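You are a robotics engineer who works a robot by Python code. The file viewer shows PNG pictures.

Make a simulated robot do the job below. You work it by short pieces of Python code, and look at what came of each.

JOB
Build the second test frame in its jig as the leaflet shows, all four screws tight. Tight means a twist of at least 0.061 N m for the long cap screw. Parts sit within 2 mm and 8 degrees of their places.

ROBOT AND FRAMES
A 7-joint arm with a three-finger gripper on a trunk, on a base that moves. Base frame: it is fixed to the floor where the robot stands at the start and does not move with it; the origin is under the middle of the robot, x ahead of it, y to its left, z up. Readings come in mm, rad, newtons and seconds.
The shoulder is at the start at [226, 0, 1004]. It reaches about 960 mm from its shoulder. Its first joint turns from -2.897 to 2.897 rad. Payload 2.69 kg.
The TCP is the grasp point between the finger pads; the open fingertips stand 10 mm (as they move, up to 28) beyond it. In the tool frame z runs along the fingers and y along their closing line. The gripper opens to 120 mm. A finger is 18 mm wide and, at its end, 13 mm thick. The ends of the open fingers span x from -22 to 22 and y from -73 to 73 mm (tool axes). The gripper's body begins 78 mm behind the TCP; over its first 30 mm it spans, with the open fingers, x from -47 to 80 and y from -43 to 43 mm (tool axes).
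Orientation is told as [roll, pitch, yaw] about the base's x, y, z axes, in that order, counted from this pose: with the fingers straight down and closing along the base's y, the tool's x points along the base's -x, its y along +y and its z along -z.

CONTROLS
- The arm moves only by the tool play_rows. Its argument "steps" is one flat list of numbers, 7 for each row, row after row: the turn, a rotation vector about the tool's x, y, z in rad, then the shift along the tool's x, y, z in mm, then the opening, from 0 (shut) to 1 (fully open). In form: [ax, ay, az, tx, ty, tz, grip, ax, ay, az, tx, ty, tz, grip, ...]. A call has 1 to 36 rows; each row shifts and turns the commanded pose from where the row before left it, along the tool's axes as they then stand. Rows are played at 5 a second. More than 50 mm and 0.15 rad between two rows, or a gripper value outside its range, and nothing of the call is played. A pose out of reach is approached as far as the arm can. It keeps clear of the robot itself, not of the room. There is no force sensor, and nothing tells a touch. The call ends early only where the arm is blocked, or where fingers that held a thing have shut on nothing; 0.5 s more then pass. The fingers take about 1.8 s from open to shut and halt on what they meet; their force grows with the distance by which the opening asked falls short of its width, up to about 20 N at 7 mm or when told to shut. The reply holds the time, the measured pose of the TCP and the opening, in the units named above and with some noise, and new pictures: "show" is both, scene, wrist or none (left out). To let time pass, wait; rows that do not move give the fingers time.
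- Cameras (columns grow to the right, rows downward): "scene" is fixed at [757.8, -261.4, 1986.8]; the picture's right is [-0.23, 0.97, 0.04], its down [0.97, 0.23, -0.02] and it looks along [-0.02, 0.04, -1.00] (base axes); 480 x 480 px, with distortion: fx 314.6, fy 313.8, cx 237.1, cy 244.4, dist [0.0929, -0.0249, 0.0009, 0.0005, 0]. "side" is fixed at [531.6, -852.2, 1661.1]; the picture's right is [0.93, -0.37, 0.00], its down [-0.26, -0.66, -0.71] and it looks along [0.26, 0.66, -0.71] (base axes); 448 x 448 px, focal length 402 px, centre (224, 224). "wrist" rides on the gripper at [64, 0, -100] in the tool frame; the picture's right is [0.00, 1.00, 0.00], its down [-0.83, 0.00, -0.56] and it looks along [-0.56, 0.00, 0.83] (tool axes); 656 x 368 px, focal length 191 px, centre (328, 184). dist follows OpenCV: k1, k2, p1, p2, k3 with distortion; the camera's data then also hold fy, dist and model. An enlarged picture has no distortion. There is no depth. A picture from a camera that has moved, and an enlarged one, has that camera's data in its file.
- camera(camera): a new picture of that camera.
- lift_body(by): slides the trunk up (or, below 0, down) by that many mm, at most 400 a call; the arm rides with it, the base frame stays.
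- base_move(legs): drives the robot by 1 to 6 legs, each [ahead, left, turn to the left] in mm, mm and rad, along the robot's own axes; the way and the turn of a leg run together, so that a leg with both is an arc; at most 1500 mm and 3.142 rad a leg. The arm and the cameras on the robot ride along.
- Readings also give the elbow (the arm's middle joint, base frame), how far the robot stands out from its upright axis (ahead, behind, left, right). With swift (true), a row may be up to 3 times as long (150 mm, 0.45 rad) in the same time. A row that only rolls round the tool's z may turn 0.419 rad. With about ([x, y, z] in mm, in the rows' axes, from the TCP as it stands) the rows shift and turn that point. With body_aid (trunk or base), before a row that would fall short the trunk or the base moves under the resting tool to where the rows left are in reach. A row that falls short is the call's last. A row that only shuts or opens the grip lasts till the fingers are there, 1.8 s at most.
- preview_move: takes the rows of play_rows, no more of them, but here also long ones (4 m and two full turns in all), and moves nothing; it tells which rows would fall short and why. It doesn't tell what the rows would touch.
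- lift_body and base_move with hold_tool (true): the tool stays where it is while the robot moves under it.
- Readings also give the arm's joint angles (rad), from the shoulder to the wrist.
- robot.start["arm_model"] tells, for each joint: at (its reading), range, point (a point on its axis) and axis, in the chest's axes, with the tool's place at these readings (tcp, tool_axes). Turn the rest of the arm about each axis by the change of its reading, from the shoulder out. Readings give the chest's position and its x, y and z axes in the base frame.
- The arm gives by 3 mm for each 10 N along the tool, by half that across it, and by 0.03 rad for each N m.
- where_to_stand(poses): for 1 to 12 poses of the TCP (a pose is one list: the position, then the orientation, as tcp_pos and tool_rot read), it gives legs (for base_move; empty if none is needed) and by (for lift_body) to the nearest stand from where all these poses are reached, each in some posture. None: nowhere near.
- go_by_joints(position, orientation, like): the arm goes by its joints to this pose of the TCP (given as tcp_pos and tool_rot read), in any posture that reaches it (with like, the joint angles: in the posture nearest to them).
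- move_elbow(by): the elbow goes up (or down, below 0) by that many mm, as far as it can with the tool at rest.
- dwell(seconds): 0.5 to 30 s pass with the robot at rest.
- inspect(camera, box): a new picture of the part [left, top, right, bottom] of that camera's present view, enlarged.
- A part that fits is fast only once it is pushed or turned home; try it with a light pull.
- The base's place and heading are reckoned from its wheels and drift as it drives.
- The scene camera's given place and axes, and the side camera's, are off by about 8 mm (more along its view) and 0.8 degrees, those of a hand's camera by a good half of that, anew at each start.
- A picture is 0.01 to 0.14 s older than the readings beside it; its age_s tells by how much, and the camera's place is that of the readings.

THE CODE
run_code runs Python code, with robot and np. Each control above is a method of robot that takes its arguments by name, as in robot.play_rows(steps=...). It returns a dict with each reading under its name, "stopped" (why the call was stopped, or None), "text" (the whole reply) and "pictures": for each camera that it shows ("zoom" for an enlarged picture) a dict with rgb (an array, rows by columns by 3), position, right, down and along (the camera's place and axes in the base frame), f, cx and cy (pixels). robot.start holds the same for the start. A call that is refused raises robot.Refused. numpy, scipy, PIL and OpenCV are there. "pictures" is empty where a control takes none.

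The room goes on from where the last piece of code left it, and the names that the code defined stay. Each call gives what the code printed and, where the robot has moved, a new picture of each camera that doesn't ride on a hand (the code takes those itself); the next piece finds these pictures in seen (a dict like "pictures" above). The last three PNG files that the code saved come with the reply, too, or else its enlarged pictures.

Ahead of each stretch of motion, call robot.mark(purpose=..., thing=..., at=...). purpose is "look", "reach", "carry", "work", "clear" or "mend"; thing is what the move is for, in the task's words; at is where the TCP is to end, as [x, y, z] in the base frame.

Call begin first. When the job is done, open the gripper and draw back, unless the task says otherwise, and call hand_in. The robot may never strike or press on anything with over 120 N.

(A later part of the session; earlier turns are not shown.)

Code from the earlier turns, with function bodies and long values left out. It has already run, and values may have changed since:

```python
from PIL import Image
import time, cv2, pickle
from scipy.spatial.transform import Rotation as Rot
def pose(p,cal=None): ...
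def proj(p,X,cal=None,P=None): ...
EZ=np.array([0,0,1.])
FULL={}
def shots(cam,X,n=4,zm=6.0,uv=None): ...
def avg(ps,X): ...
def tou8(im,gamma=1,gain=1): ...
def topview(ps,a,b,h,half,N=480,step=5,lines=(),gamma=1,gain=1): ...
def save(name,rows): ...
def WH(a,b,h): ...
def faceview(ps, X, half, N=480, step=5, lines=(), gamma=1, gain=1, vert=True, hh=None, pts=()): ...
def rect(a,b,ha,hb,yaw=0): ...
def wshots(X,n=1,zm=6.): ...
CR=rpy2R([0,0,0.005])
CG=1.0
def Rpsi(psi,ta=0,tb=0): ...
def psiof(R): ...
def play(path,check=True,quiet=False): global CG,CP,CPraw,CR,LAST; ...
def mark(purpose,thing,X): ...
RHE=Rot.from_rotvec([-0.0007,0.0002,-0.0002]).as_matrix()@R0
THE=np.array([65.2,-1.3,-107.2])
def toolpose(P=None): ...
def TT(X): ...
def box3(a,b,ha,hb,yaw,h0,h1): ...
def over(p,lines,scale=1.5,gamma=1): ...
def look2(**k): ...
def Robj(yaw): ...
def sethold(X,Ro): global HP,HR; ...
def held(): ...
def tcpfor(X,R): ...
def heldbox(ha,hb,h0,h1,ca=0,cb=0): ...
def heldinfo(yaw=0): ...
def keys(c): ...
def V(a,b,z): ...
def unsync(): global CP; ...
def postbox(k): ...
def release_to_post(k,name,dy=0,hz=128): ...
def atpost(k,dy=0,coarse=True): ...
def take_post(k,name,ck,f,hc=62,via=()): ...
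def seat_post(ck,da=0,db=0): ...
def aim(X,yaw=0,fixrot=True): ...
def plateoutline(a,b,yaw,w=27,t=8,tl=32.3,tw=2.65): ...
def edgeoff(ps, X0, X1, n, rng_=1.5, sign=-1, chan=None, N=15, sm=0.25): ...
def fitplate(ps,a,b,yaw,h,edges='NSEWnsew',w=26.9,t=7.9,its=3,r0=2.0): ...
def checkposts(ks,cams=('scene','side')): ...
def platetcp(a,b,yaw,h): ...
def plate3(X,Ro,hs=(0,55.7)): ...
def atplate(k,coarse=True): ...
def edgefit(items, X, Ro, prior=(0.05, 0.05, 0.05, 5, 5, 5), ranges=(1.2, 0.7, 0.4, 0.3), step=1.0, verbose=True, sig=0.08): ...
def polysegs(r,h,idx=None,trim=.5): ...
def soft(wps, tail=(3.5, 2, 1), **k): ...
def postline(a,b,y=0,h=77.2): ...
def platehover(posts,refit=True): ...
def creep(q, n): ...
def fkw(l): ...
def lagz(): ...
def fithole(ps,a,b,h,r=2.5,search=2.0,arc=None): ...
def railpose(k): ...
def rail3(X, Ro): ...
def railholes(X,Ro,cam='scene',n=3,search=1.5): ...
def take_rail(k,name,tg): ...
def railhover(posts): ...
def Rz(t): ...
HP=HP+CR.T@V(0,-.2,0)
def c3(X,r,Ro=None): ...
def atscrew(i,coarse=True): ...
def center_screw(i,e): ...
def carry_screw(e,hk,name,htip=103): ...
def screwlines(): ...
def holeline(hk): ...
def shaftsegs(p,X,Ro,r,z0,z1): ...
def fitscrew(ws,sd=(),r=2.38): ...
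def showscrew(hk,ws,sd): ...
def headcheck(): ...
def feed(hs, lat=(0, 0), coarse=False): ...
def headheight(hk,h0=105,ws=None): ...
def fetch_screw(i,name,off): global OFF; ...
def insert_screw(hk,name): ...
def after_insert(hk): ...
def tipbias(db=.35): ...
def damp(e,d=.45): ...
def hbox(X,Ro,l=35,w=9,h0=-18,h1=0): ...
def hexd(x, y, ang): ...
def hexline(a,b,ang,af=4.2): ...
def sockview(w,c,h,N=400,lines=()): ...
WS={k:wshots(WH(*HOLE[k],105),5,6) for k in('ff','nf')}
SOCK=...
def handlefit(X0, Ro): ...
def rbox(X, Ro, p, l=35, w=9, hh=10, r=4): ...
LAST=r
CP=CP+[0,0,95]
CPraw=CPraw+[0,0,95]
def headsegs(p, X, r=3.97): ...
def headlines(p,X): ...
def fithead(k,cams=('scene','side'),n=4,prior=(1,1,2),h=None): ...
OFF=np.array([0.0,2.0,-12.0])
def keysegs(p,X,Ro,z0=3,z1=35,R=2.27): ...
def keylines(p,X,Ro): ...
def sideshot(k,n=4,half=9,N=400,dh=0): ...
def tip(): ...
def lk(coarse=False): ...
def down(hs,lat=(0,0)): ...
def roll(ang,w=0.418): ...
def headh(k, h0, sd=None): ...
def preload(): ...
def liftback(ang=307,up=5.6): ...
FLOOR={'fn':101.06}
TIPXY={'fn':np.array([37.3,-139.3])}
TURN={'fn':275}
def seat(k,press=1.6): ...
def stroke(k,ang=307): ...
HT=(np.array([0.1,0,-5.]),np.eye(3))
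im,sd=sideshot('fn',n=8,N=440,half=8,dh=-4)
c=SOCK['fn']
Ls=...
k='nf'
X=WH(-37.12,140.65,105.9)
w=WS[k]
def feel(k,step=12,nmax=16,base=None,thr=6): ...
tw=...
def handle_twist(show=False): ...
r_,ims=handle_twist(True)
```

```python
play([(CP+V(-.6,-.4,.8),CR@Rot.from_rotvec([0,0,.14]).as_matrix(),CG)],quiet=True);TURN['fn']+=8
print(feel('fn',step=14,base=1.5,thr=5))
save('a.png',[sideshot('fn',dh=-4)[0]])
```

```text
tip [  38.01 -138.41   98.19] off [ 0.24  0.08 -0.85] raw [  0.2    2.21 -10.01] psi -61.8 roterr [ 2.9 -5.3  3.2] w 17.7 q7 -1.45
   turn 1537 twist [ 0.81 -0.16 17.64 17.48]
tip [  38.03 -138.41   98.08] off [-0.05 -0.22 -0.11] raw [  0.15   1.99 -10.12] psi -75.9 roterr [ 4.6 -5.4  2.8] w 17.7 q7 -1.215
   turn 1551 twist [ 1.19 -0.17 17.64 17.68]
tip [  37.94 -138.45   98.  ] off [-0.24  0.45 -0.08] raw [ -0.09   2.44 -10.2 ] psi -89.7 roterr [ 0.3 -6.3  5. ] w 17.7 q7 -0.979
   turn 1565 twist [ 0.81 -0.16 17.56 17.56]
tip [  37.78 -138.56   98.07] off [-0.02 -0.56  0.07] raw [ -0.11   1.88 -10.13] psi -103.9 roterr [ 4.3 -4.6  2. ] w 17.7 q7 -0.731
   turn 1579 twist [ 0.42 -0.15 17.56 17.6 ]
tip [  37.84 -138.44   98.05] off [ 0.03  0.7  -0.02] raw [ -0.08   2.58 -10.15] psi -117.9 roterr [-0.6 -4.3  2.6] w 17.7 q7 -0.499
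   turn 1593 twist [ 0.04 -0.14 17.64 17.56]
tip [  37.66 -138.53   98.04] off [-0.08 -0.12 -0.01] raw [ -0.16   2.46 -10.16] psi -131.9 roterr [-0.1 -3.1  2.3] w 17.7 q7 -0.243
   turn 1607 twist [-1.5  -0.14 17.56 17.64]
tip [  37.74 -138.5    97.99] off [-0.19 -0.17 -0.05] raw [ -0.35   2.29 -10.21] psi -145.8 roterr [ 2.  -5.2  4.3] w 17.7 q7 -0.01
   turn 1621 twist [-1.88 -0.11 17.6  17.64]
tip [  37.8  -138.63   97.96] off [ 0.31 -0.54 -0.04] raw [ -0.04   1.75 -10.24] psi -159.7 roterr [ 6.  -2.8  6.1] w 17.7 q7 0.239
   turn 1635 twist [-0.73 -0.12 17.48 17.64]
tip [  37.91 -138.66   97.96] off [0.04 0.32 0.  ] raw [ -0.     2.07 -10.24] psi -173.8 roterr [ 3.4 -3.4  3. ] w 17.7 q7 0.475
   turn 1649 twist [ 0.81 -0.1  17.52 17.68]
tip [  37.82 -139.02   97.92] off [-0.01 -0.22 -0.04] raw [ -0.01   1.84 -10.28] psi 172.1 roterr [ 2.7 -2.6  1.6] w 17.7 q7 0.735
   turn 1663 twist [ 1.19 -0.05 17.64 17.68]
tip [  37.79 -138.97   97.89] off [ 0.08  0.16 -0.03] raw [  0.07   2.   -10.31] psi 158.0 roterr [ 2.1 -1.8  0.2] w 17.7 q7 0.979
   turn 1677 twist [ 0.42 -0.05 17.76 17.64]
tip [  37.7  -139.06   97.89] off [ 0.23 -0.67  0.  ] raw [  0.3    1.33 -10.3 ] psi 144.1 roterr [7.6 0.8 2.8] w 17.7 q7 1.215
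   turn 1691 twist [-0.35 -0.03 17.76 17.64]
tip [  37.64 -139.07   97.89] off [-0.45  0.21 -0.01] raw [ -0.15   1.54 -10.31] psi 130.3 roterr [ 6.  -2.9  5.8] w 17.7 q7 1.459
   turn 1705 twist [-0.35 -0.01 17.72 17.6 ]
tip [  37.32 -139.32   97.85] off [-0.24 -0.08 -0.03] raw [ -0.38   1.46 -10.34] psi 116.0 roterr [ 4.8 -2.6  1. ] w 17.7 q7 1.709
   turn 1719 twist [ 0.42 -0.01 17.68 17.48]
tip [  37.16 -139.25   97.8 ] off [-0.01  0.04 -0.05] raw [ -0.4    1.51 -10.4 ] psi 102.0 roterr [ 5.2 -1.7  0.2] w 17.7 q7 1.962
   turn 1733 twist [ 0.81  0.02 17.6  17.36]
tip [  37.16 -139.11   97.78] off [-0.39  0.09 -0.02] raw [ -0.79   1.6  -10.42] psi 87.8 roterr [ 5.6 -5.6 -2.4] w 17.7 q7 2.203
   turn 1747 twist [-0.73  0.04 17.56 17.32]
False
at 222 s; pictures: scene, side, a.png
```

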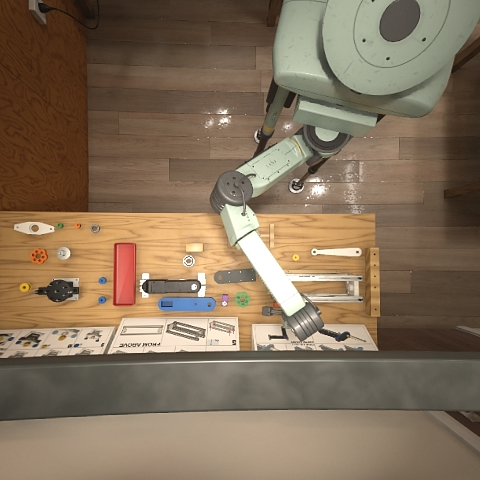

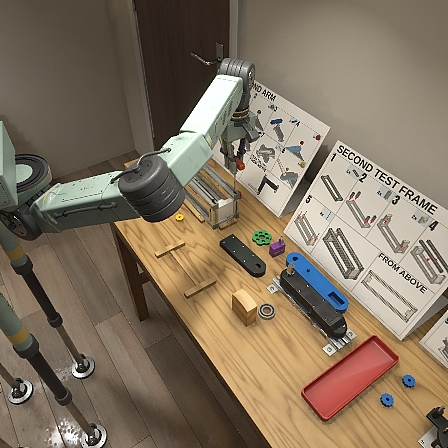

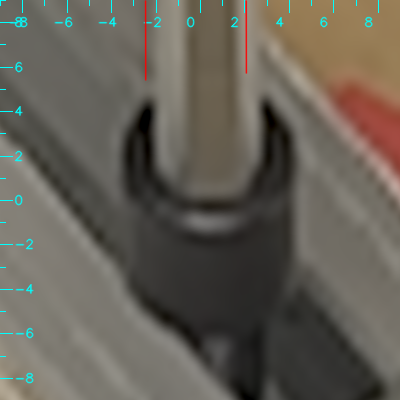

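```python
ok=feel('fn',step=18,nmax=2,base=1.5,thr=5);print(ok)
im,sd=sideshot('fn',n=8,dh=-4);headh('fn',102,sd)
save('a.png',[[im,faceview(sd,WH(37,-139,90),30,N=400,gamma=.7,step=10)]])
```

```text
tip [  37.19 -138.85   97.7 ] off [ 0.63  0.05 -0.08] raw [ -0.15   1.65 -10.5 ] psi 69.8 roterr [ 7.4 -0.9 -2.8] w 17.7 q7 2.522
   turn 1765 twist [-1.5   0.02 17.48 17.4 ]
tip [  37.32 -138.64   97.66] off [-0.4   0.36 -0.04] raw [ -0.55   2.01 -10.54] psi 51.9 roterr [ 5.8 -6.  -1.3] w 17.7 q7 2.822
   turn 1783 twist [-2.27  0.04 17.56 17.32]
False
fn head top 102.1 sideways 0.4 cc 0.87
at 223 s; pictures: scene, side, a.png
```

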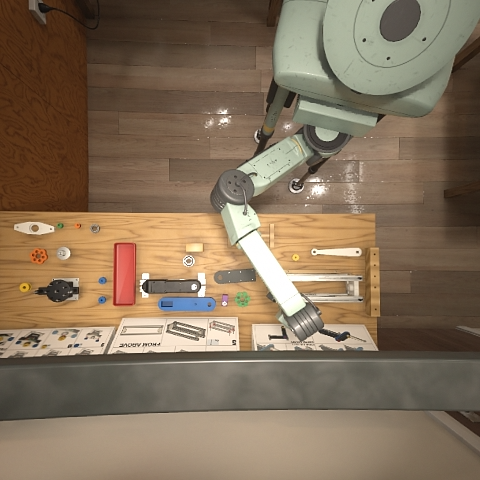

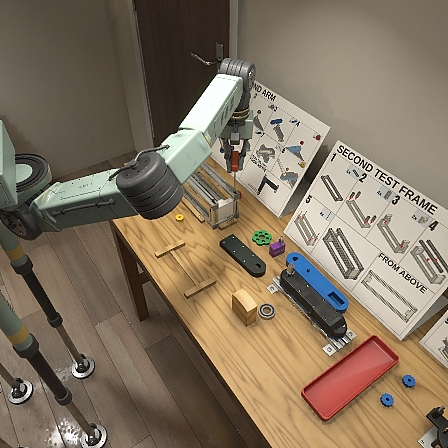

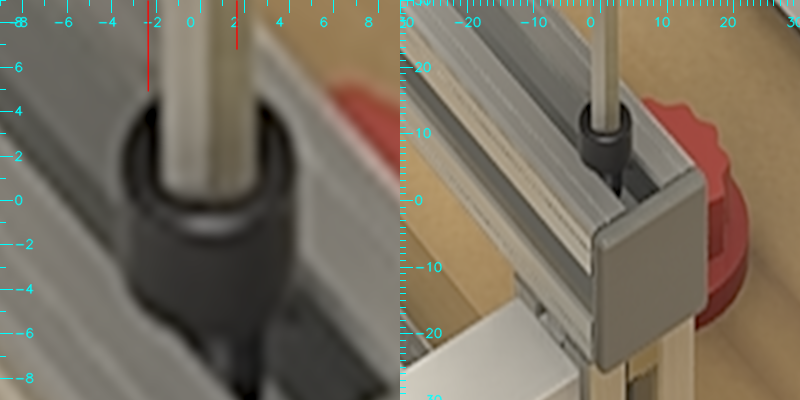

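```python
ZFREE=-11.6;TIPXY['fn']=np.array([37.4,-138.8]);FLOOR['fn']=tip()[2]
liftback()
if seat('fn',1.3):
    TURN['fn']-=7
    ok=feel('fn',step=20,nmax=8,base=0.5,thr=6);print(ok)
im,sd=sideshot('fn',n=8,dh=-4);headh('fn',102,sd)
save('a.png',[[im,faceview(sd,WH(37,-139,90),30,N=400,gamma=.7,step=10),FULL['wrist']['rgb'][:,128:528].repeat(1,0)[np.r_[0:368,336:368]]]])
```

```text
tip [  36.94 -139.79  103.27] off [ 0.26 -0.92 -1.05] raw [ -0.29   1.09 -11.59] psi -1.1 roterr [ 2.3 -1.1 -1.9] w 17.7 q7 -2.487
tip [  36.87 -138.81  101.89] off [-0.34  0.49 -0.57] raw [ -0.63   1.58 -12.16] psi -1.1 roterr [ 1.8 -1.5 -1.1] w 17.7 q7 -2.484
tip [  36.9  -139.76  100.73] off [-0.41 -0.92  4.37] raw [-1.03  0.66 -7.79] psi -1.1 roterr [ 1.5 -3.5 -1. ] w 17.7 q7 -2.487
NOT SEATED
fn head top 102.0 sideways 0.3 cc 0.72
at 229 s; pictures: scene, side, a.png
```

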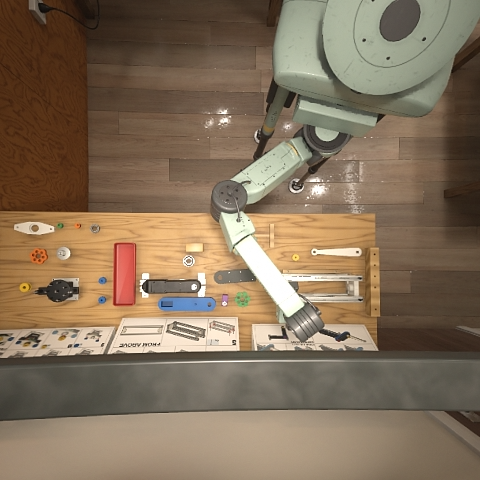

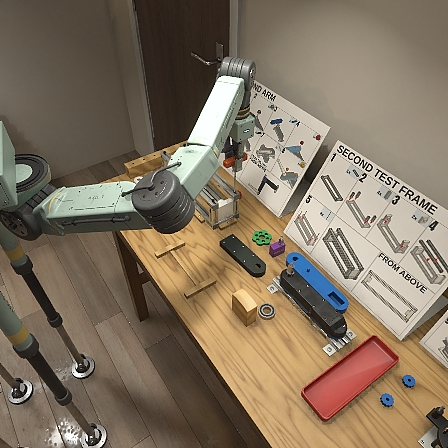

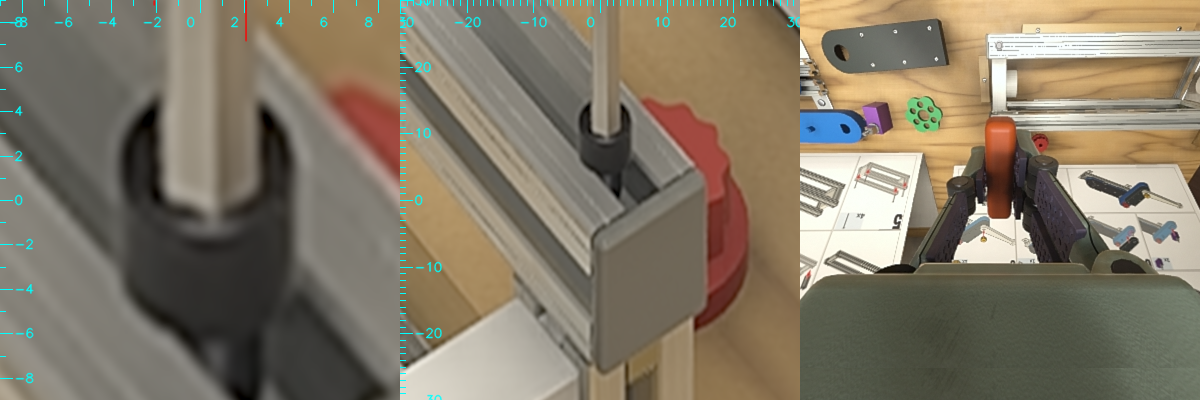

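```python
HP=np.array([0.08,-0.45,HP[2]]);TIPXY['fn']=np.array([37.65,-138.9]);SOCK['fn'][:2]=TIPXY['fn']
mark('mend','hex key',CP-[0,0,3])
e=TIPXY['fn']-tip()[:2];d=preload()
play([(CP+[0,0,d+1],CR,CG),(CP+V(e[0]*.45,e[1]*.45,d+1.6),CR,CG)],quiet=True);lk()
def seat(k,press=1.5,tol=.7):
    fl=FLOOR[k];e=TIPXY[k]-tip()[:2]
    for i in range(3):
        if np.linalg.norm(e)<=tol: break
        down([fl+4.9-.1*i],damp(e));e=TIPXY[k]-tip()[:2]
    if np.linalg.norm(e)>tol: print('not centred',e);return False
    down([z for z in(fl+4.6,fl+3.7,fl+2.8,fl+1.6,fl,fl-press) if z<tip()[2]-.3],e*.3 if np.linalg.norm(e)>.35 else (0,0))
    ok=tip()[2]<fl+.35
    if not ok: print('NOT SEATED')
    return ok
if seat('fn',1.3):
    mark('work','far right screw',CP);TURN['fn']-=7
    ok=feel('fn',step=20,nmax=8,base=0.5,thr=6);print(ok)
im,sd=sideshot('fn',n=8,dh=-4);headh('fn',102,sd)
save('a.png',[[im,faceview(sd,WH(37,-139,90),30,N=400,gamma=.7,step=10),FULL['wrist']['rgb'][:,128:528][np.r_[0:368,336:368]]]])
```

```text
tip [  37.11 -139.24  101.99] off [ 0.02  0.34 -4.14] raw [ -1.02   1.   -11.93] psi -1.1 roterr [ 1.9 -1.6 -0.9] w 17.7 q7 -2.485
tip [  37.92 -138.77   97.76] off [0.71 0.4  1.4 ] raw [ -0.3    1.4  -10.54] psi -1.1 roterr [ 1.6 -1.  -1.1] w 17.7 q7 -2.482
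tip [  37.99 -138.98   97.75] off [ 0.01  0.18 -0.01] raw [ -0.29   1.58 -10.54] psi -21.1 roterr [-2.3 -2.9 -1.2] w 17.7 q7 -2.14
   turn 1796 twist [ 2.19 -0.07 17.76 17.24]
tip [  38.07 -139.04   97.7 ] off [-0.47  0.1  -0.06] raw [ -0.76   1.68 -10.6 ] psi -40.9 roterr [-4.6 -8.7  1.6] w 17.7 q7 -1.808
   turn 1816 twist [ 1.04 -0.1  17.72 17.4 ]
tip [  37.94 -138.94   97.63] off [ 0.1  -0.29 -0.06] raw [ -0.66   1.39 -10.66] psi -60.7 roterr [-2.4 -7.3  5.2] w 17.7 q7 -1.48
   turn 1836 twist [ 0.27 -0.08 17.64 17.48]
tip [  37.79 -138.99   97.53] off [ 0.59  0.28 -0.11] raw [ -0.06   1.67 -10.77] psi -80.4 roterr [-6.6 -1.  11. ] w 17.7 q7 -1.136
   turn 1856 twist [51.04 -1.56 17.64 23.4 ]
True
fn head top 102.0 sideways 0.3 cc 0.83
at 233 s; pictures: scene, side, a.png
```

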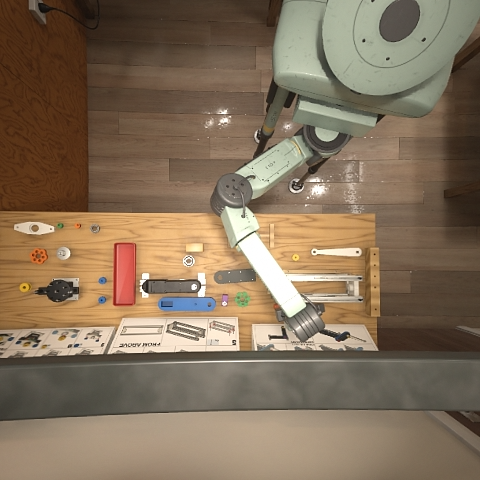

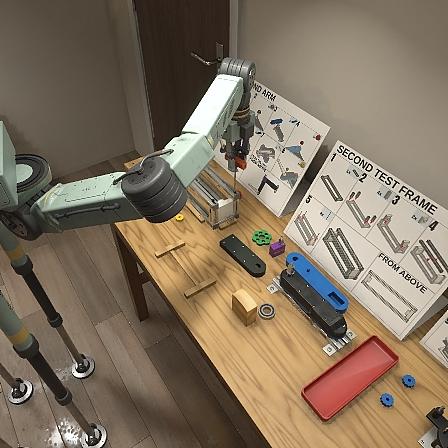

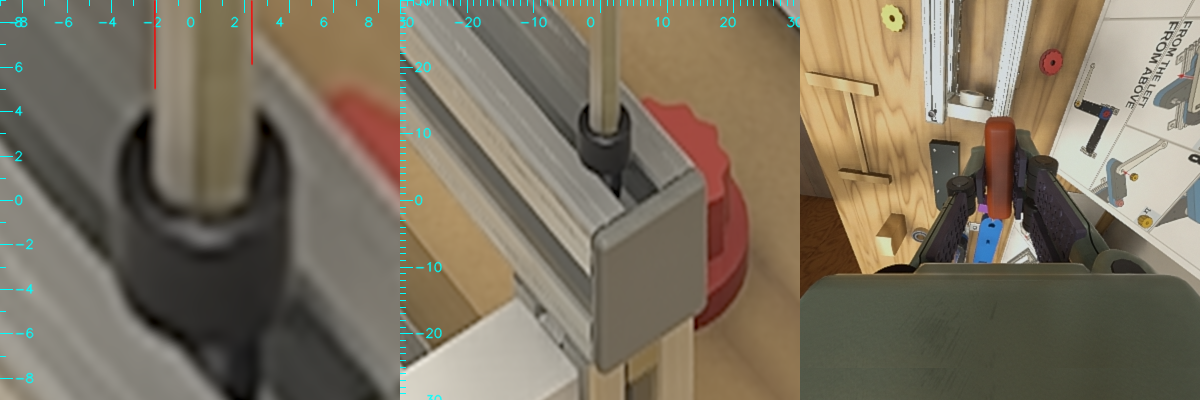

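```python
def handle_twist(show=False):
    out=[];ims=[]
    for x0,x1 in((22,31),(-31,-20)):
        xx,yy=np.meshgrid(np.arange(x0,x1,.25),np.arange(-20,20,.04),indexing='ij');G=np.stack([xx,yy,np.full(xx.shape,-2.)],-1)
        uv=proj(FULL['wrist'],G.mean((0,1)),P=(RHE,THE));ps=shots('wrist',None,2,6,uv=uv)
        for p in ps: p['pose']=(RHE,THE)
        im=avg(ps,G);ims.append(cv2.resize(tou8(im,.7),(600,150)));pr=im.mean(0);q=(pr[:,0]-np.maximum(pr[:,1],pr[:,2]))/(pr[:,0]+pr[:,1]+1e-3);y=yy[0]
        i0=np.argmin(np.abs(y));th=.5*(np.median(q[np.abs(y)<4])+.08)
        r=i0+np.argmax(q[i0:]<th);l=i0-np.argmax(q[i0::-1]<th);out.append(((x0+x1)/2,(y[r]+y[l])/2,y[r]-y[l]))
    o=np.array(out);res=np.array([(o[0,1]-o[1,1])/(o[0,0]-o[1,0])*1e3,o[:,1].mean(),o[0,2],o[1,2]])
    return (res,ims) if show else res
r_,ims=handle_twist(True);print(r_);save('a.png',[ims])
```

```text
[-3.846 -0.12  17.64  17.64 ]
at 233 s; pictures: a.png
```

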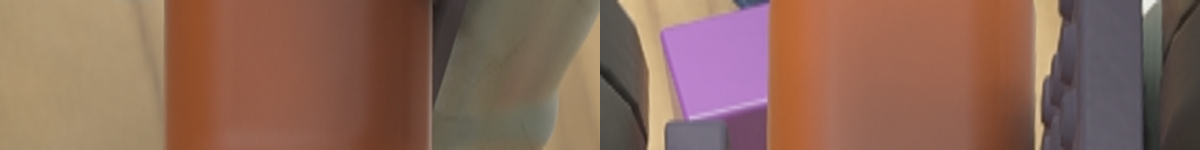

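```python
feel('fn',step=8,nmax=1,base=2,thr=6)
r_,ims=handle_twist(True);print(r_);save('a.png',[ims])
```

```text
tip [  37.74 -139.03   97.56] off [-0.44 -0.31  0.03] raw [ -0.5    1.35 -10.74] psi -88.6 roterr [-4.8 -4.3  7.9] w 17.7 q7 -1.0
   turn 1864 twist [-7.   -0.11 17.6  17.56]
[-5.   -0.11 17.6  17.56]
at 234 s; pictures: scene, side, a.png
```

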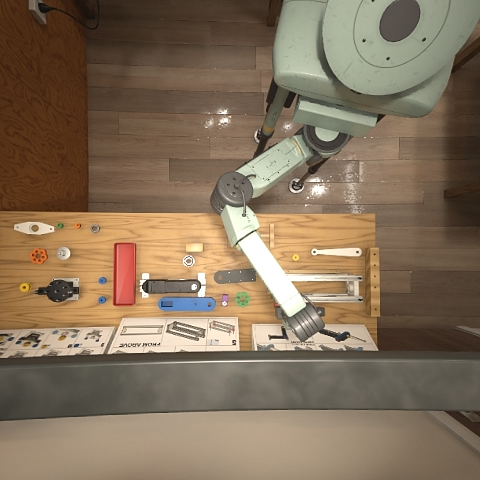

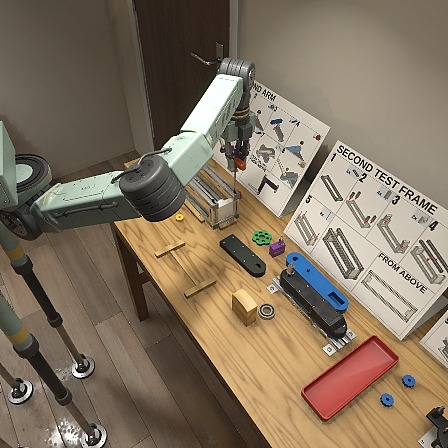

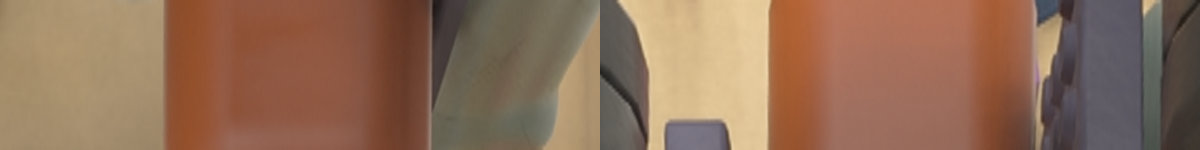

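```python
feel('fn',step=14,nmax=2,base=2,thr=14)
save('a.png',[sideshot('fn',dh=-4)[0]])
```

```text
tip [  37.62 -139.     97.62] off [-0.09  0.19  0.06] raw [ -0.59   1.54 -10.68] psi -102.3 roterr [-7.1 -3.8 13.3] w 17.7 q7 -0.77
   turn 1878 twist [-11.62  -0.07  17.6   17.64]
tip [  36.86 -138.88   97.64] off [-0.54 -0.4   0.03] raw [ -1.13   1.14 -10.65] psi -116.1 roterr [-3.4 -1.4 16.8] w 17.7 q7 -0.518
   turn 1892 twist [-15.08  -0.1   17.6   17.6 ]
at 235 s; pictures: scene, side, a.png
```

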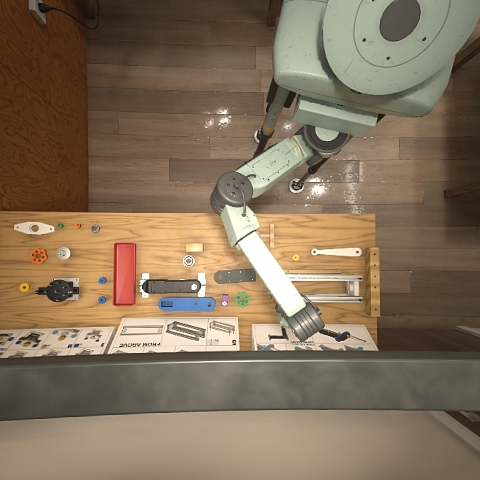

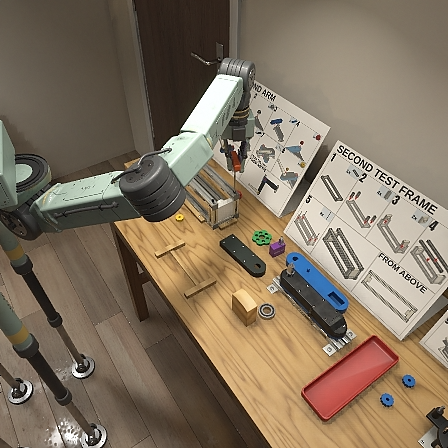

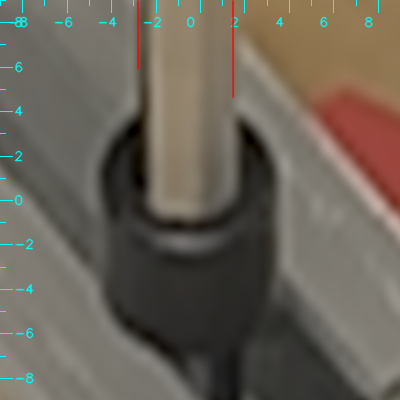

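```python
play(roll(np.radians(-6)),quiet=True);lk();print(handle_twist())
def survey(k,cams=('wrist','side','scene')):
    X,sh=fithead(k,cams,n=5,prior=(2,2,.15));q=TT(X);ims=[]
    for cam in sh:
        if cam=='side': ims.append(faceview(sh[cam],X-[0,0,3],7,N=400,vert=False,gamma=.6,lines=headlines(sh[cam][0],X)))
        else: ims.append(sockview(sh[cam],q[:2],q[2]-.35,400,lines=[hexline(q[0],q[1],SOCK[k][3])]))
    save('a.png',[ims]);return q
q=survey('nn')
```

```text
tip [  36.93 -138.67   97.62] off [ 0.21  0.78 -0.02] raw [ -0.93   1.92 -10.67] psi -111.3 roterr [-8.1 -0.4 -4.9] w 17.8 q7 -0.597
[-4.231 -0.05  17.6   17.64 ]
nn head [ -37.479 -138.699  105.898]
at 236 s; pictures: scene, side, a.png
```

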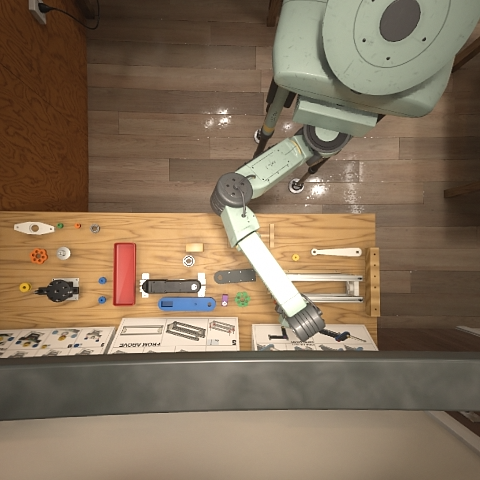

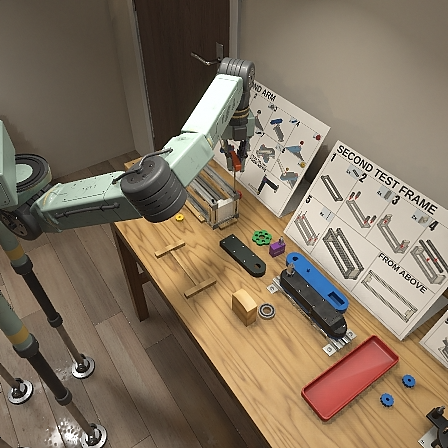

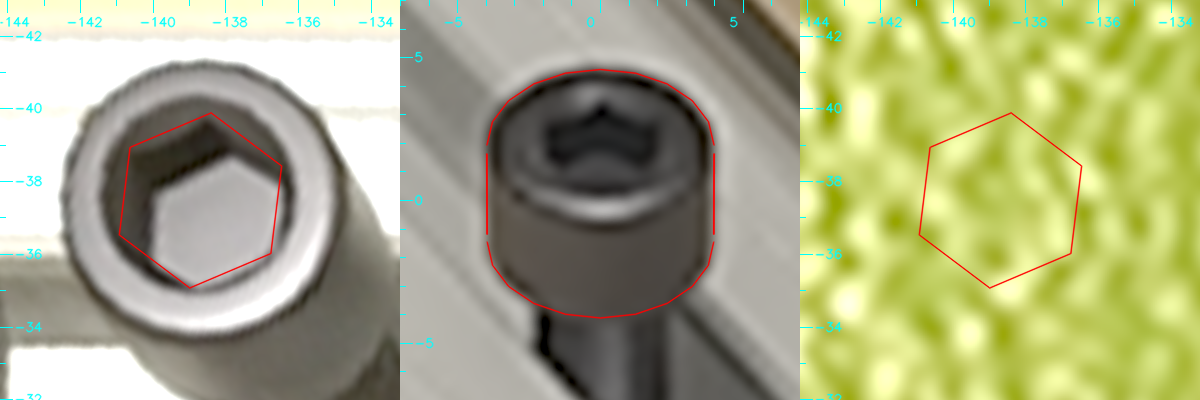

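```python
def goto_screw(k,name,psi,q,off):
    global OFF
    SOCK[k][:2]=q[:2];TIPXY[k]=np.array(q[:2]);FLOOR[k]=101.76;TURN[k]=0
    Rn=Rpsi(psi);tp=tcpfor(WH(q[0],q[1],107.6),Rn);d=preload();p0=CP.copy()
    mark('carry','hex key',tp-[0,0,6])
    OFF=np.array(off);pre=[CPraw+V(*OFF)+[0,0,d+z] for z in(2,7)];unsync()
    globals()['CP'],keep=pre[-1],CP
    path=soft([(CP+[0,0,16],),(tp+[0,0,13],Rn),(tp,)],tail=(2.5,1.2,.7),v=30,w=.145,blend=5)
    globals()['CP']=keep
    play([(p,CR,CG) for p in pre]+path,quiet=True);lk(coarse=True)
goto_screw('nn','near right screw',np.radians(-66),q,[-0.4,1.9,-11.7])
i1,_=sideshot('nn');ok=seat('nn');i2,_=sideshot('nn');print(ok,handle_twist())
X,sh=fithead('fn',('wrist','side'),h=101.8,prior=(2,2,1))
save('a.png',[[i1,i2,faceview(sh['wrist'],X-[0,0,3],12,N=400,vert=False,gamma=.6)]])
```

```text
tip [ -37.11 -138.78  107.07] off [ 0.27  0.3  -0.53] raw [ -0.13   2.2  -12.23] psi -66.1 roterr [-3.4 -0.9 -1.5] w 17.8 q7 -1.246
tip [ -37.   -138.61  101.6 ] off [ 0.06 -0.21  1.34] raw [ -0.07   1.99 -10.89] psi -66.1 roterr [-0.3 -2.2 -1.3] w 17.8 q7 -1.244
True [-1.154 -0.09  17.6   17.64 ]
fn head [  37.542 -138.859  101.917]
at 240 s; pictures: scene, side, a.png
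```

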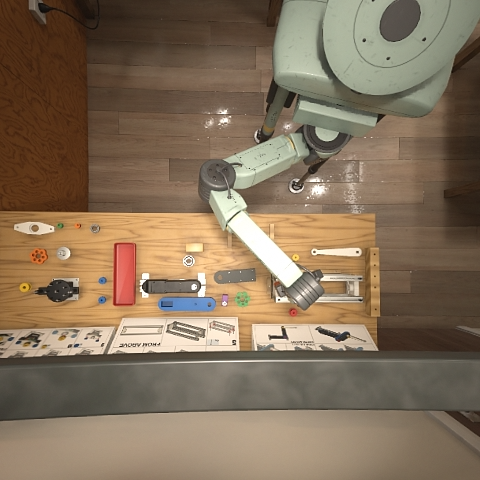

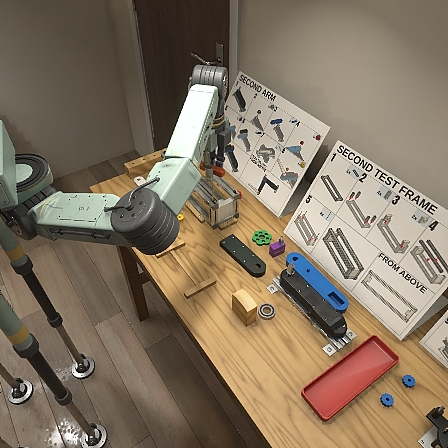

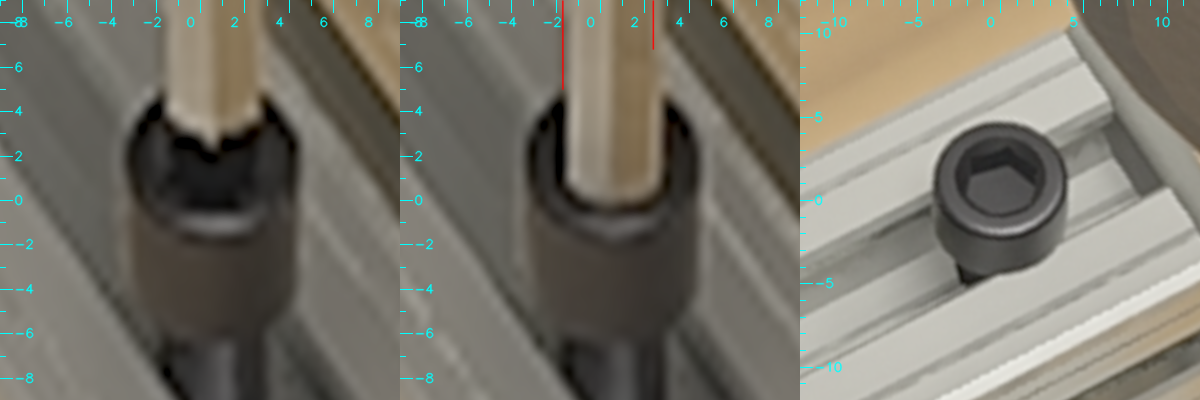

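```python
def run_down(k,name,goal=1865,q7end=2.68):
    mark('work',name,CP-[0,0,(goal-TURN[k])*.8/360])
    while True:
        t0=tip();FLOOR[k]=t0[2]
        room=np.degrees(q7end-LAST['joint angles'][6])*1.01;need=goal-TURN[k]+7
        last=need<=room+10
        ang=need if last else min(room,312)
        base=handle_twist()[0] if last else None
        d=stroke(k,ang);TIPXY[k]=.4*TIPXY[k]+.4*t0[:2]+.2*tip()[:2]
        if last:
            tw=handle_twist();print('twist before',base,'now',tw);return base
        if abs(d-(ang-7)*.8/360)>.25 or LAST['grip_width']>18.2: print('odd stroke');return None
        back=min(5,int(np.ceil((goal-TURN[k]+20)/60)))*60+7
        liftback(back,5.8)
        if not seat(k): return None
TIPXY['nn']=np.array([-36.95,-138.8]);SOCK['nn'][:2]=TIPXY['nn'];ZFREE=-11.9
base=run_down('nn','near right screw')
save('a.png',[sideshot('nn',dh=-3)[0]])
```

```text
tip [ -36.73 -139.02  101.07] off [-0.66 -0.2  -0.53] raw [ -0.73   1.79 -11.42] psi 66.9 roterr [-0.8 -3.2  0.5] w 17.8 q7 2.653
   sank 0.53 total turn 220.0769251974284
tip [ -36.97 -139.55  106.36] off [ 0.41 -0.7  -1.  ] raw [ -0.31   1.09 -12.41] psi 13.8 roterr [ 2.5 -0.6 -2.4] w 17.8 q7 -2.621
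tip [ -36.81 -139.49  106.18] off [ 0.16 -0.3   0.2 ] raw [ -0.16   0.78 -12.21] psi 13.7 roterr [ 2.2 -0.4 -4.1] w 17.8 q7 -2.62
tip [ -37.83 -138.37  106.09] off [-1.    0.82  0.22] raw [ -1.15   1.6  -11.99] psi 14.2 roterr [ 1.7 -0.7  4.5] w 17.8 q7 -2.623
tip [ -37.86 -138.41  106.12] off [-0.45  0.11  0.34] raw [ -1.61   1.71 -11.65] psi 14.2 roterr [ 2.1 -0.4  4.5] w 17.8 q7 -2.623
not centred [ 0.937 -0.355]
at 247 s; pictures: scene, side, a.png
```

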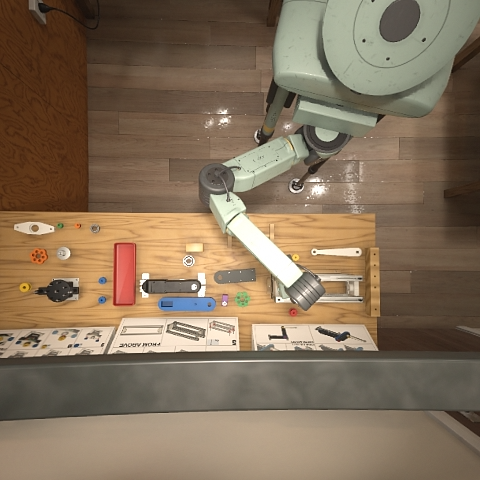

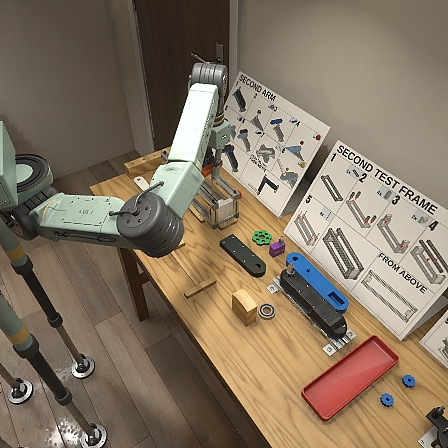

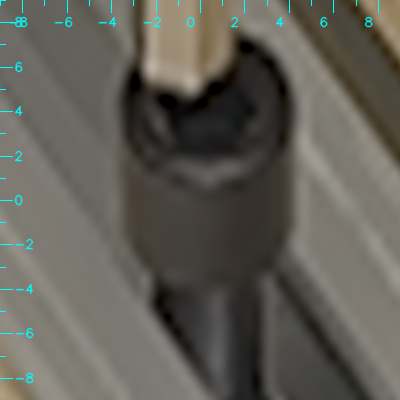

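```python
RAWS={k:[np.array([-0.45,1.6])] for k in SOCK}
RAWS['nn']+=[np.array([-.25,1.3]),np.array([-.1,1.0]),np.array([-1.07,1.8])]
def seat(k,press=1.5):
    fl=FLOOR[k];nom=TT(CPraw+CR@HP)[:2];RAWS[k].append(tip()[:2]-nom)
    mean=nom+np.mean(RAWS[k],0);e=TIPXY[k]-tip()[:2];lat=.7*(TIPXY[k]-mean)+.3*e
    print('   seat: e',np.round(e,2),'lat',np.round(lat,2))
    hs=[z for z in(fl+5,fl+4.3,fl+3.5,fl+2.7) if z<tip()[2]-.3]
    if np.linalg.norm(e)>.8:
        down(hs,lat);e=TIPXY[k]-tip()[:2]
        if np.linalg.norm(e)>.9:
            down([tip()[2]+.3],e*.6);e=TIPXY[k]-tip()[:2]
            if np.linalg.norm(e)>.9: print('not centred',e);return False
        down([fl+1.6,fl,fl-press+max(0,preload()-.5)])
    else: down(hs+[fl+1.6,fl,fl-press],lat)
    ok=tip()[2]<fl+.35
    if not ok: print('NOT SEATED')
    return ok
TIPXY['nn']=np.array([-36.8,-138.9])
if seat('nn'): base=run_down('nn','near right screw')
save('a.png',[sideshot('nn',dh=-3)[0]])
```

```text
seat: e [ 1.06 -0.49] lat [ 0.45 -0.19]
tip [ -36.44 -139.29  103.31] off [ 0.97 -0.72 -0.46] raw [ -0.64   1.   -12.11] psi 14.2 roterr [ 2.3 -0.4  4.1] w 17.8 q7 -2.627
tip [ -36.69 -138.96  101.09] off [-0.15  0.42  1.51] raw [ -0.79   1.41 -10.6 ] psi 14.2 roterr [1.6 0.4 4.6] w 17.8 q7 -2.625
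tip [ -36.19 -139.21  100.41] off [ 0.33 -0.21 -0.68] raw [ -0.46   1.2  -11.28] psi 67.1 roterr [-0.5  2.   2.6] w 17.8 q7 2.656
   sank 0.68 total turn 520.0705766174992
tip [ -36.27 -138.96  106.2 ] off [ 0.05  0.12 -0.62] raw [ -0.41   1.32 -11.9 ] psi 13.9 roterr [2.4 0.1 0.3] w 17.8 q7 -2.623
   seat: e [-0.36 -0.02] lat [-0.21  0.01]
tip [ -36.5  -139.03  100.45] off [ 0.1  -0.23  1.55] raw [ -0.32   1.09 -10.35] psi 14.0 roterr [3.7 1.1 0.9] w 17.8 q7 -2.62
tip [ -36.42 -139.19   99.68] off [-0.29 -0.06 -0.78] raw [ -0.61   1.03 -11.13] psi 67.7 roterr [1.  1.  8.2] w 17.8 q7 2.646
   sank 0.78 total turn 819.774884351029
tip [ -36.17 -138.5   105.79] off [ 0.62  0.86 -0.46] raw [  0.01   1.89 -11.59] psi 14.3 roterr [1.4 1.1 0.7] w 17.8 q7 -2.623
   seat: e [-0.36 -0.55] lat [-0.05 -0.24]
tip [ -36.69 -138.89   99.75] off [-0.62 -0.24  1.57] raw [ -0.61   1.65 -10.01] psi 14.3 roterr [ 2.2 -0.2  1.6] w 17.8 q7 -2.648
tip [ -36.38 -139.17   98.99] off [ 0.44 -0.21 -0.76] raw [ -0.17   1.43 -10.77] psi 66.3 roterr [-0.1  4.   7.6] w 17.8 q7 2.669
   sank 0.76 total turn 1121.0995167291885
tip [ -36.96 -139.17  105.3 ] off [-0.64 -0.01 -0.63] raw [ -0.81   1.42 -11.4 ] psi 12.9 roterr [1.7 0.4 0.8] w 17.8 q7 -2.606
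   seat: e [0.4  0.16] lat [0.22 0.16]
tip [ -36.39 -139.1    99.09] off [ 0.14 -0.04  1.59] raw [-0.67  1.38 -9.81] psi 13.4 roterr [ 1.2 -1.4  7.9] w 17.8 q7 -2.609
tip [ -35.79 -139.3    98.29] off [ 0.32 -0.2  -0.8 ] raw [ -0.35   1.18 -10.6 ] psi 67.2 roterr [-0.6 -0.8  7.2] w 17.8 q7 2.658
   sank 0.8 total turn 1420.167268352328
tip [ -36.79 -138.62  104.14] off [-0.72  0.28 -1.25] raw [ -1.06   1.46 -11.85] psi 14.1 roterr [ 4.6 -1.4  4.3] w 17.8 q7 -2.618
   seat: e [ 0.45 -0.48] lat [ 0.26 -0.24]
tip [ -36.31 -139.02   98.37] off [0.4  0.46 1.58] raw [ -0.67   1.92 -10.27] psi 14.1 roterr [-0.7  0.2  4.2] w 17.8 q7 -2.641
tip [ -36.25 -139.21   97.6 ] off [ 0.   -0.81 -0.76] raw [ -0.67   1.12 -11.04] psi 66.2 roterr [3.  2.7 4.6] w 17.8 q7 2.67
   sank 0.76 total turn 1721.0868195693301
tip [ -36.33 -138.74  103.19] off [ 0.42  0.68 -1.08] raw [ -0.25   1.79 -12.12] psi -106.7 roterr [-2.9  0.2  6. ] w 17.8 q7 -0.541
   seat: e [ 0.02 -0.35] lat [ 0.25 -0.48]
tip [ -35.86 -138.73   97.65] off [0.11 0.31 1.54] raw [ -0.14   2.1  -10.58] psi -107.0 roterr [-1.4 -0.8  2.3] w 17.8 q7 -0.536
tip [ -35.62 -139.17   97.39] off [-0.45 -0.38 -0.26] raw [ -0.59   1.72 -10.84] psi 103.2 roterr [-0.3  0.8 20.2] w 17.8 q7 2.028
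   sank 0.26 total turn 1865.0
twist before 0.7692307692307528 now [-7.692 -0.04  17.68  17.52 ]
at 290 s; pictures: scene, side, a.png
```

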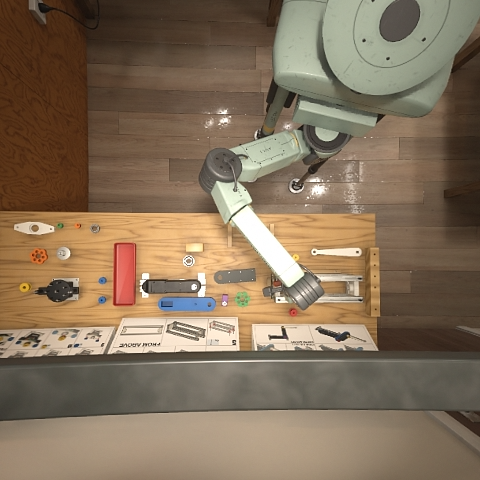

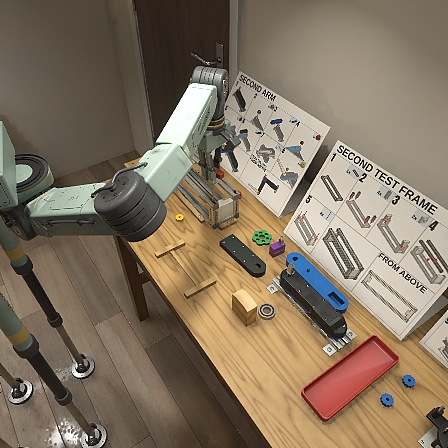

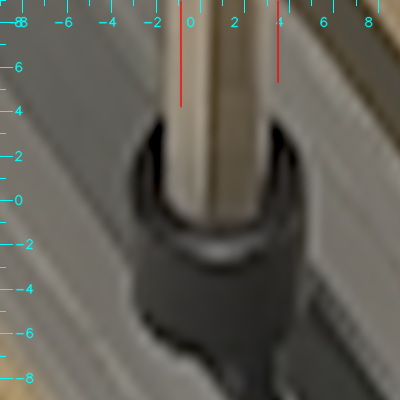

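```python
play(roll(np.radians(-5)),quiet=True);lk();print(handle_twist())
def keyoffset(update=0.0):
    global HP
    X,Ro=held();sd=shots('side',X+[0,0,20],5);o=pose(sd[0])[1];d=X-o;e1=np.cross(d,EZ);e1/=np.linalg.norm(e1)
    X2,_=edgefit([(p,keysegs(p,X,Ro,9,45)) for p in sd],X,Ro,prior=(1e-3,1e-3,1e-4,2,2,.01),ranges=(1.0,.6,.5))
    s_=(X2-X)@e1;n=toolpose()[0].T@e1;print('key beside model',round(s_,2),'along tool',np.round(n,2))
    HP=HP+update*s_*n*[1,1,0];return faceview(sd,X+[0,0,20],25,N=400,lines=keylines(sd[0],X2,Ro),gamma=.8,step=10)
imk=keyoffset()
q=survey('nf',('side','scene'));Image.fromarray(imk).save('b.png')
```

```text
tip [ -35.68 -139.14   97.39] off [ 0.55 -0.71 -0.  ] raw [ -0.04   1.01 -10.84] psi 106.9 roterr [ 5.9  6.  -2.1] w 17.8 q7 1.962
[-2.308 -0.04  17.64  17.48 ]
edgefit n 198 inl 0.65 d [ 0.14 -0.17  0.    0.46  0.25  0.  ] sd [0.97 0.96 0.1  1.27 1.5  0.01]
key beside model -0.51 along tool [ 0.76 -0.65 -0.01]
nf head [-37.3   140.367 106.161]
at 291 s; pictures: scene, side, a.png, b.png
```

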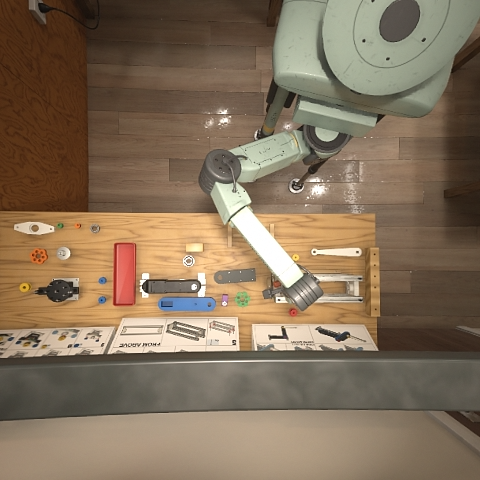

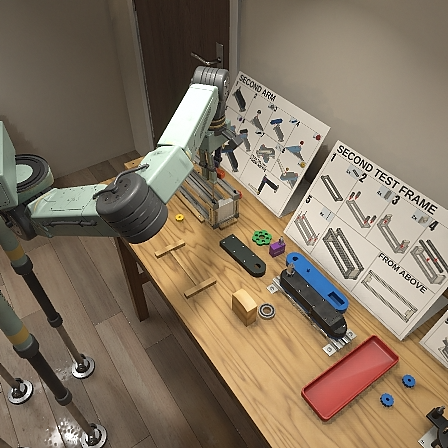

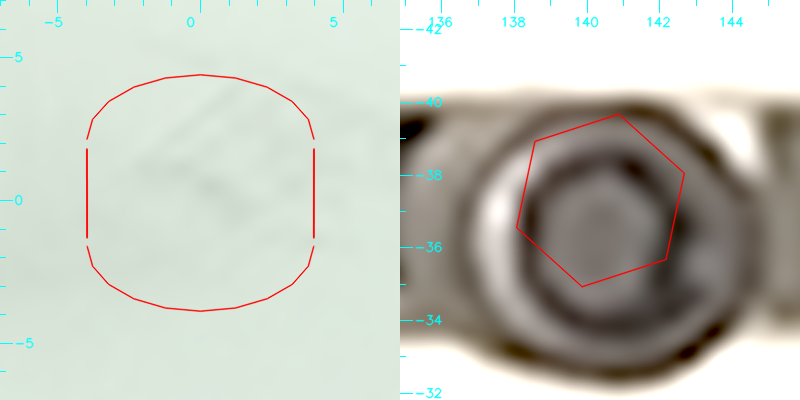

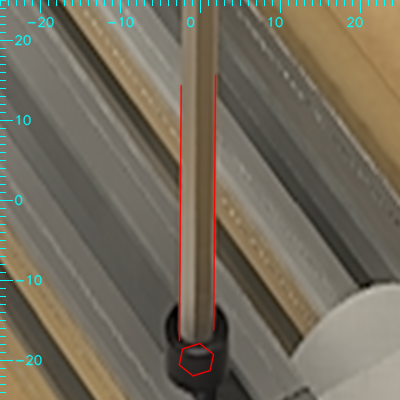

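```python
SOCK['nf'][:2]=[-36.2,140.7];SOCK['ff'][:2]=[38.0,140.7]
X,_=fithead('nf',('scene',),n=6,prior=(2,2,.01));q=TT(X)
X,_=fithead('ff',('scene',),n=6,prior=(2,2,.01));qff=TT(X);SOCK['ff'][:2]=qff[:2]
HP=np.array([-0.47,-0.35,HP[2]])
goto_screw('nf','near left screw',np.radians(-132),q,[0.5,1.8,-12.0])
def railview(k):
    c=SOCK[k];w=wshots(WH(c[0],c[1],100),2,4);t=tip()
    return topview(w,c[0],c[1],97.2,22,N=440,step=10,gamma=.8,lines=[rect(c[0],c[1]-10*np.sign(c[1]),10,20.07)])
X,sh=fithead('ff',('wrist',),prior=(2,2,.01))
save('a.png',[[sideshot('nf',N=440)[0],railview('nf'),faceview(sh['wrist'],X-[0,0,3],12,N=440,vert=False,gamma=.6,lines=headlines(sh['wrist'][0],X))]])
```

```text
nf head [-36.038 140.963 105.9  ]
ff head [ 38.268 140.946 105.9  ]
tip [-37.22 141.31 106.96] off [-1.66  0.08 -0.64] raw [ -1.16   1.88 -12.64] psi -131.9 roterr [ 2.3 -4.2  2.5] w 17.8 q7 0.469
ff head [ 38.296 140.913 105.9  ]
at 295 s; pictures: scene, side, a.png
```

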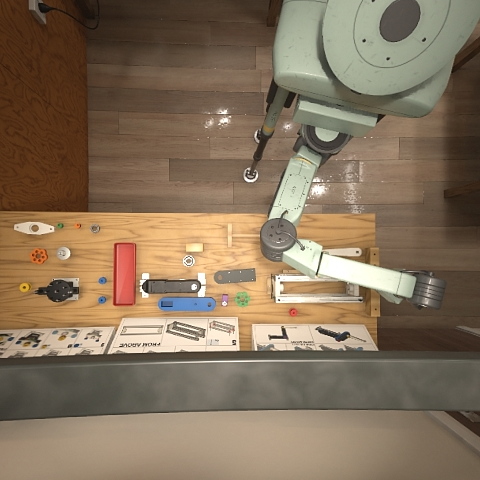

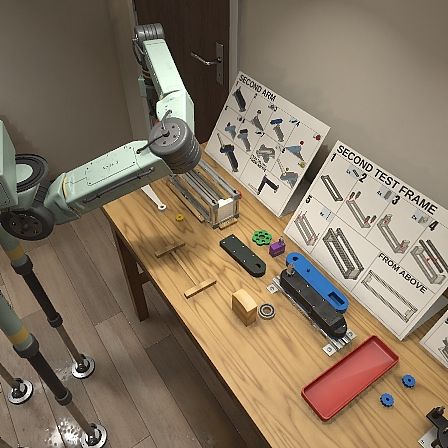

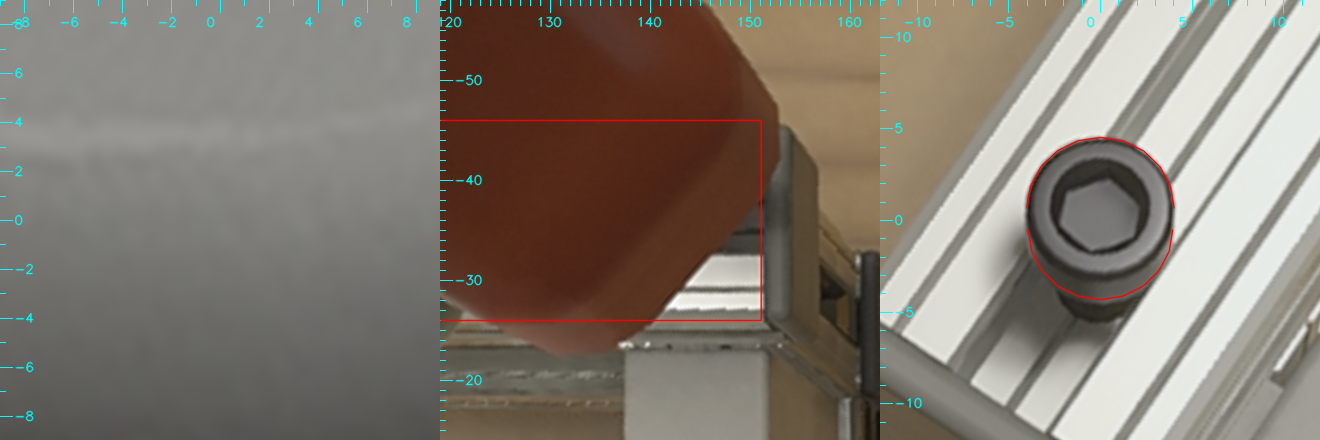

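```python
RAWS['nf']=[np.array([0.4,1.8])];ZFREE=-12.1
if seat('nf'): base=run_down('nf','near left screw')
save('a.png',[[sideshot('nf',dh=-3,N=440)[0],railview('nf')]])
```

```text
seat: e [ 1.18 -0.35] lat [ 0.8  -0.23]
tip [-37.12 141.31 105.79] off [-0.76  0.21  1.33] raw [ -1.92   2.09 -11.32] psi -131.9 roterr [ 2.4 -4.7  2.3] w 17.8 q7 0.469
tip [-36.12 141.35 105.47] off [ 0.38  0.25 -0.62] raw [ -1.54   2.34 -11.93] psi -131.9 roterr [ 2.4 -4.4  2.2] w 17.8 q7 0.468
tip [-36.23 141.16 101.36] off [-0.1   0.03  1.1 ] raw [ -1.64   2.37 -10.84] psi -131.9 roterr [ 0.5 -4.4  2.3] w 17.8 q7 0.469
tip [-35.86 141.29 101.07] off [ 0.03 -1.07 -0.29] raw [ -1.61   1.31 -11.13] psi 100.4 roterr [ 5.4 -0.   5.8] w 17.8 q7 2.635
   sank 0.28 total turn 120.94777818845928
tip [-35.72 141.33 106.95] off [-0.24  0.53 -0.89] raw [ -1.85   1.84 -12.02] psi 47.5 roterr [ 4.6 -0.6  7.1] w 17.8 q7 -2.66
   seat: e [-0.36 -0.22] lat [-1.13 -0.03]
tip [-37.53 140.94 104.06] off [-0.53 -0.48  4.48] raw [-2.38  1.36 -7.53] psi 47.4 roterr [5.7 0.7 5.8] w 17.8 q7 -2.653
NOT SEATED
at 304 s; pictures: scene, side, a.png
```

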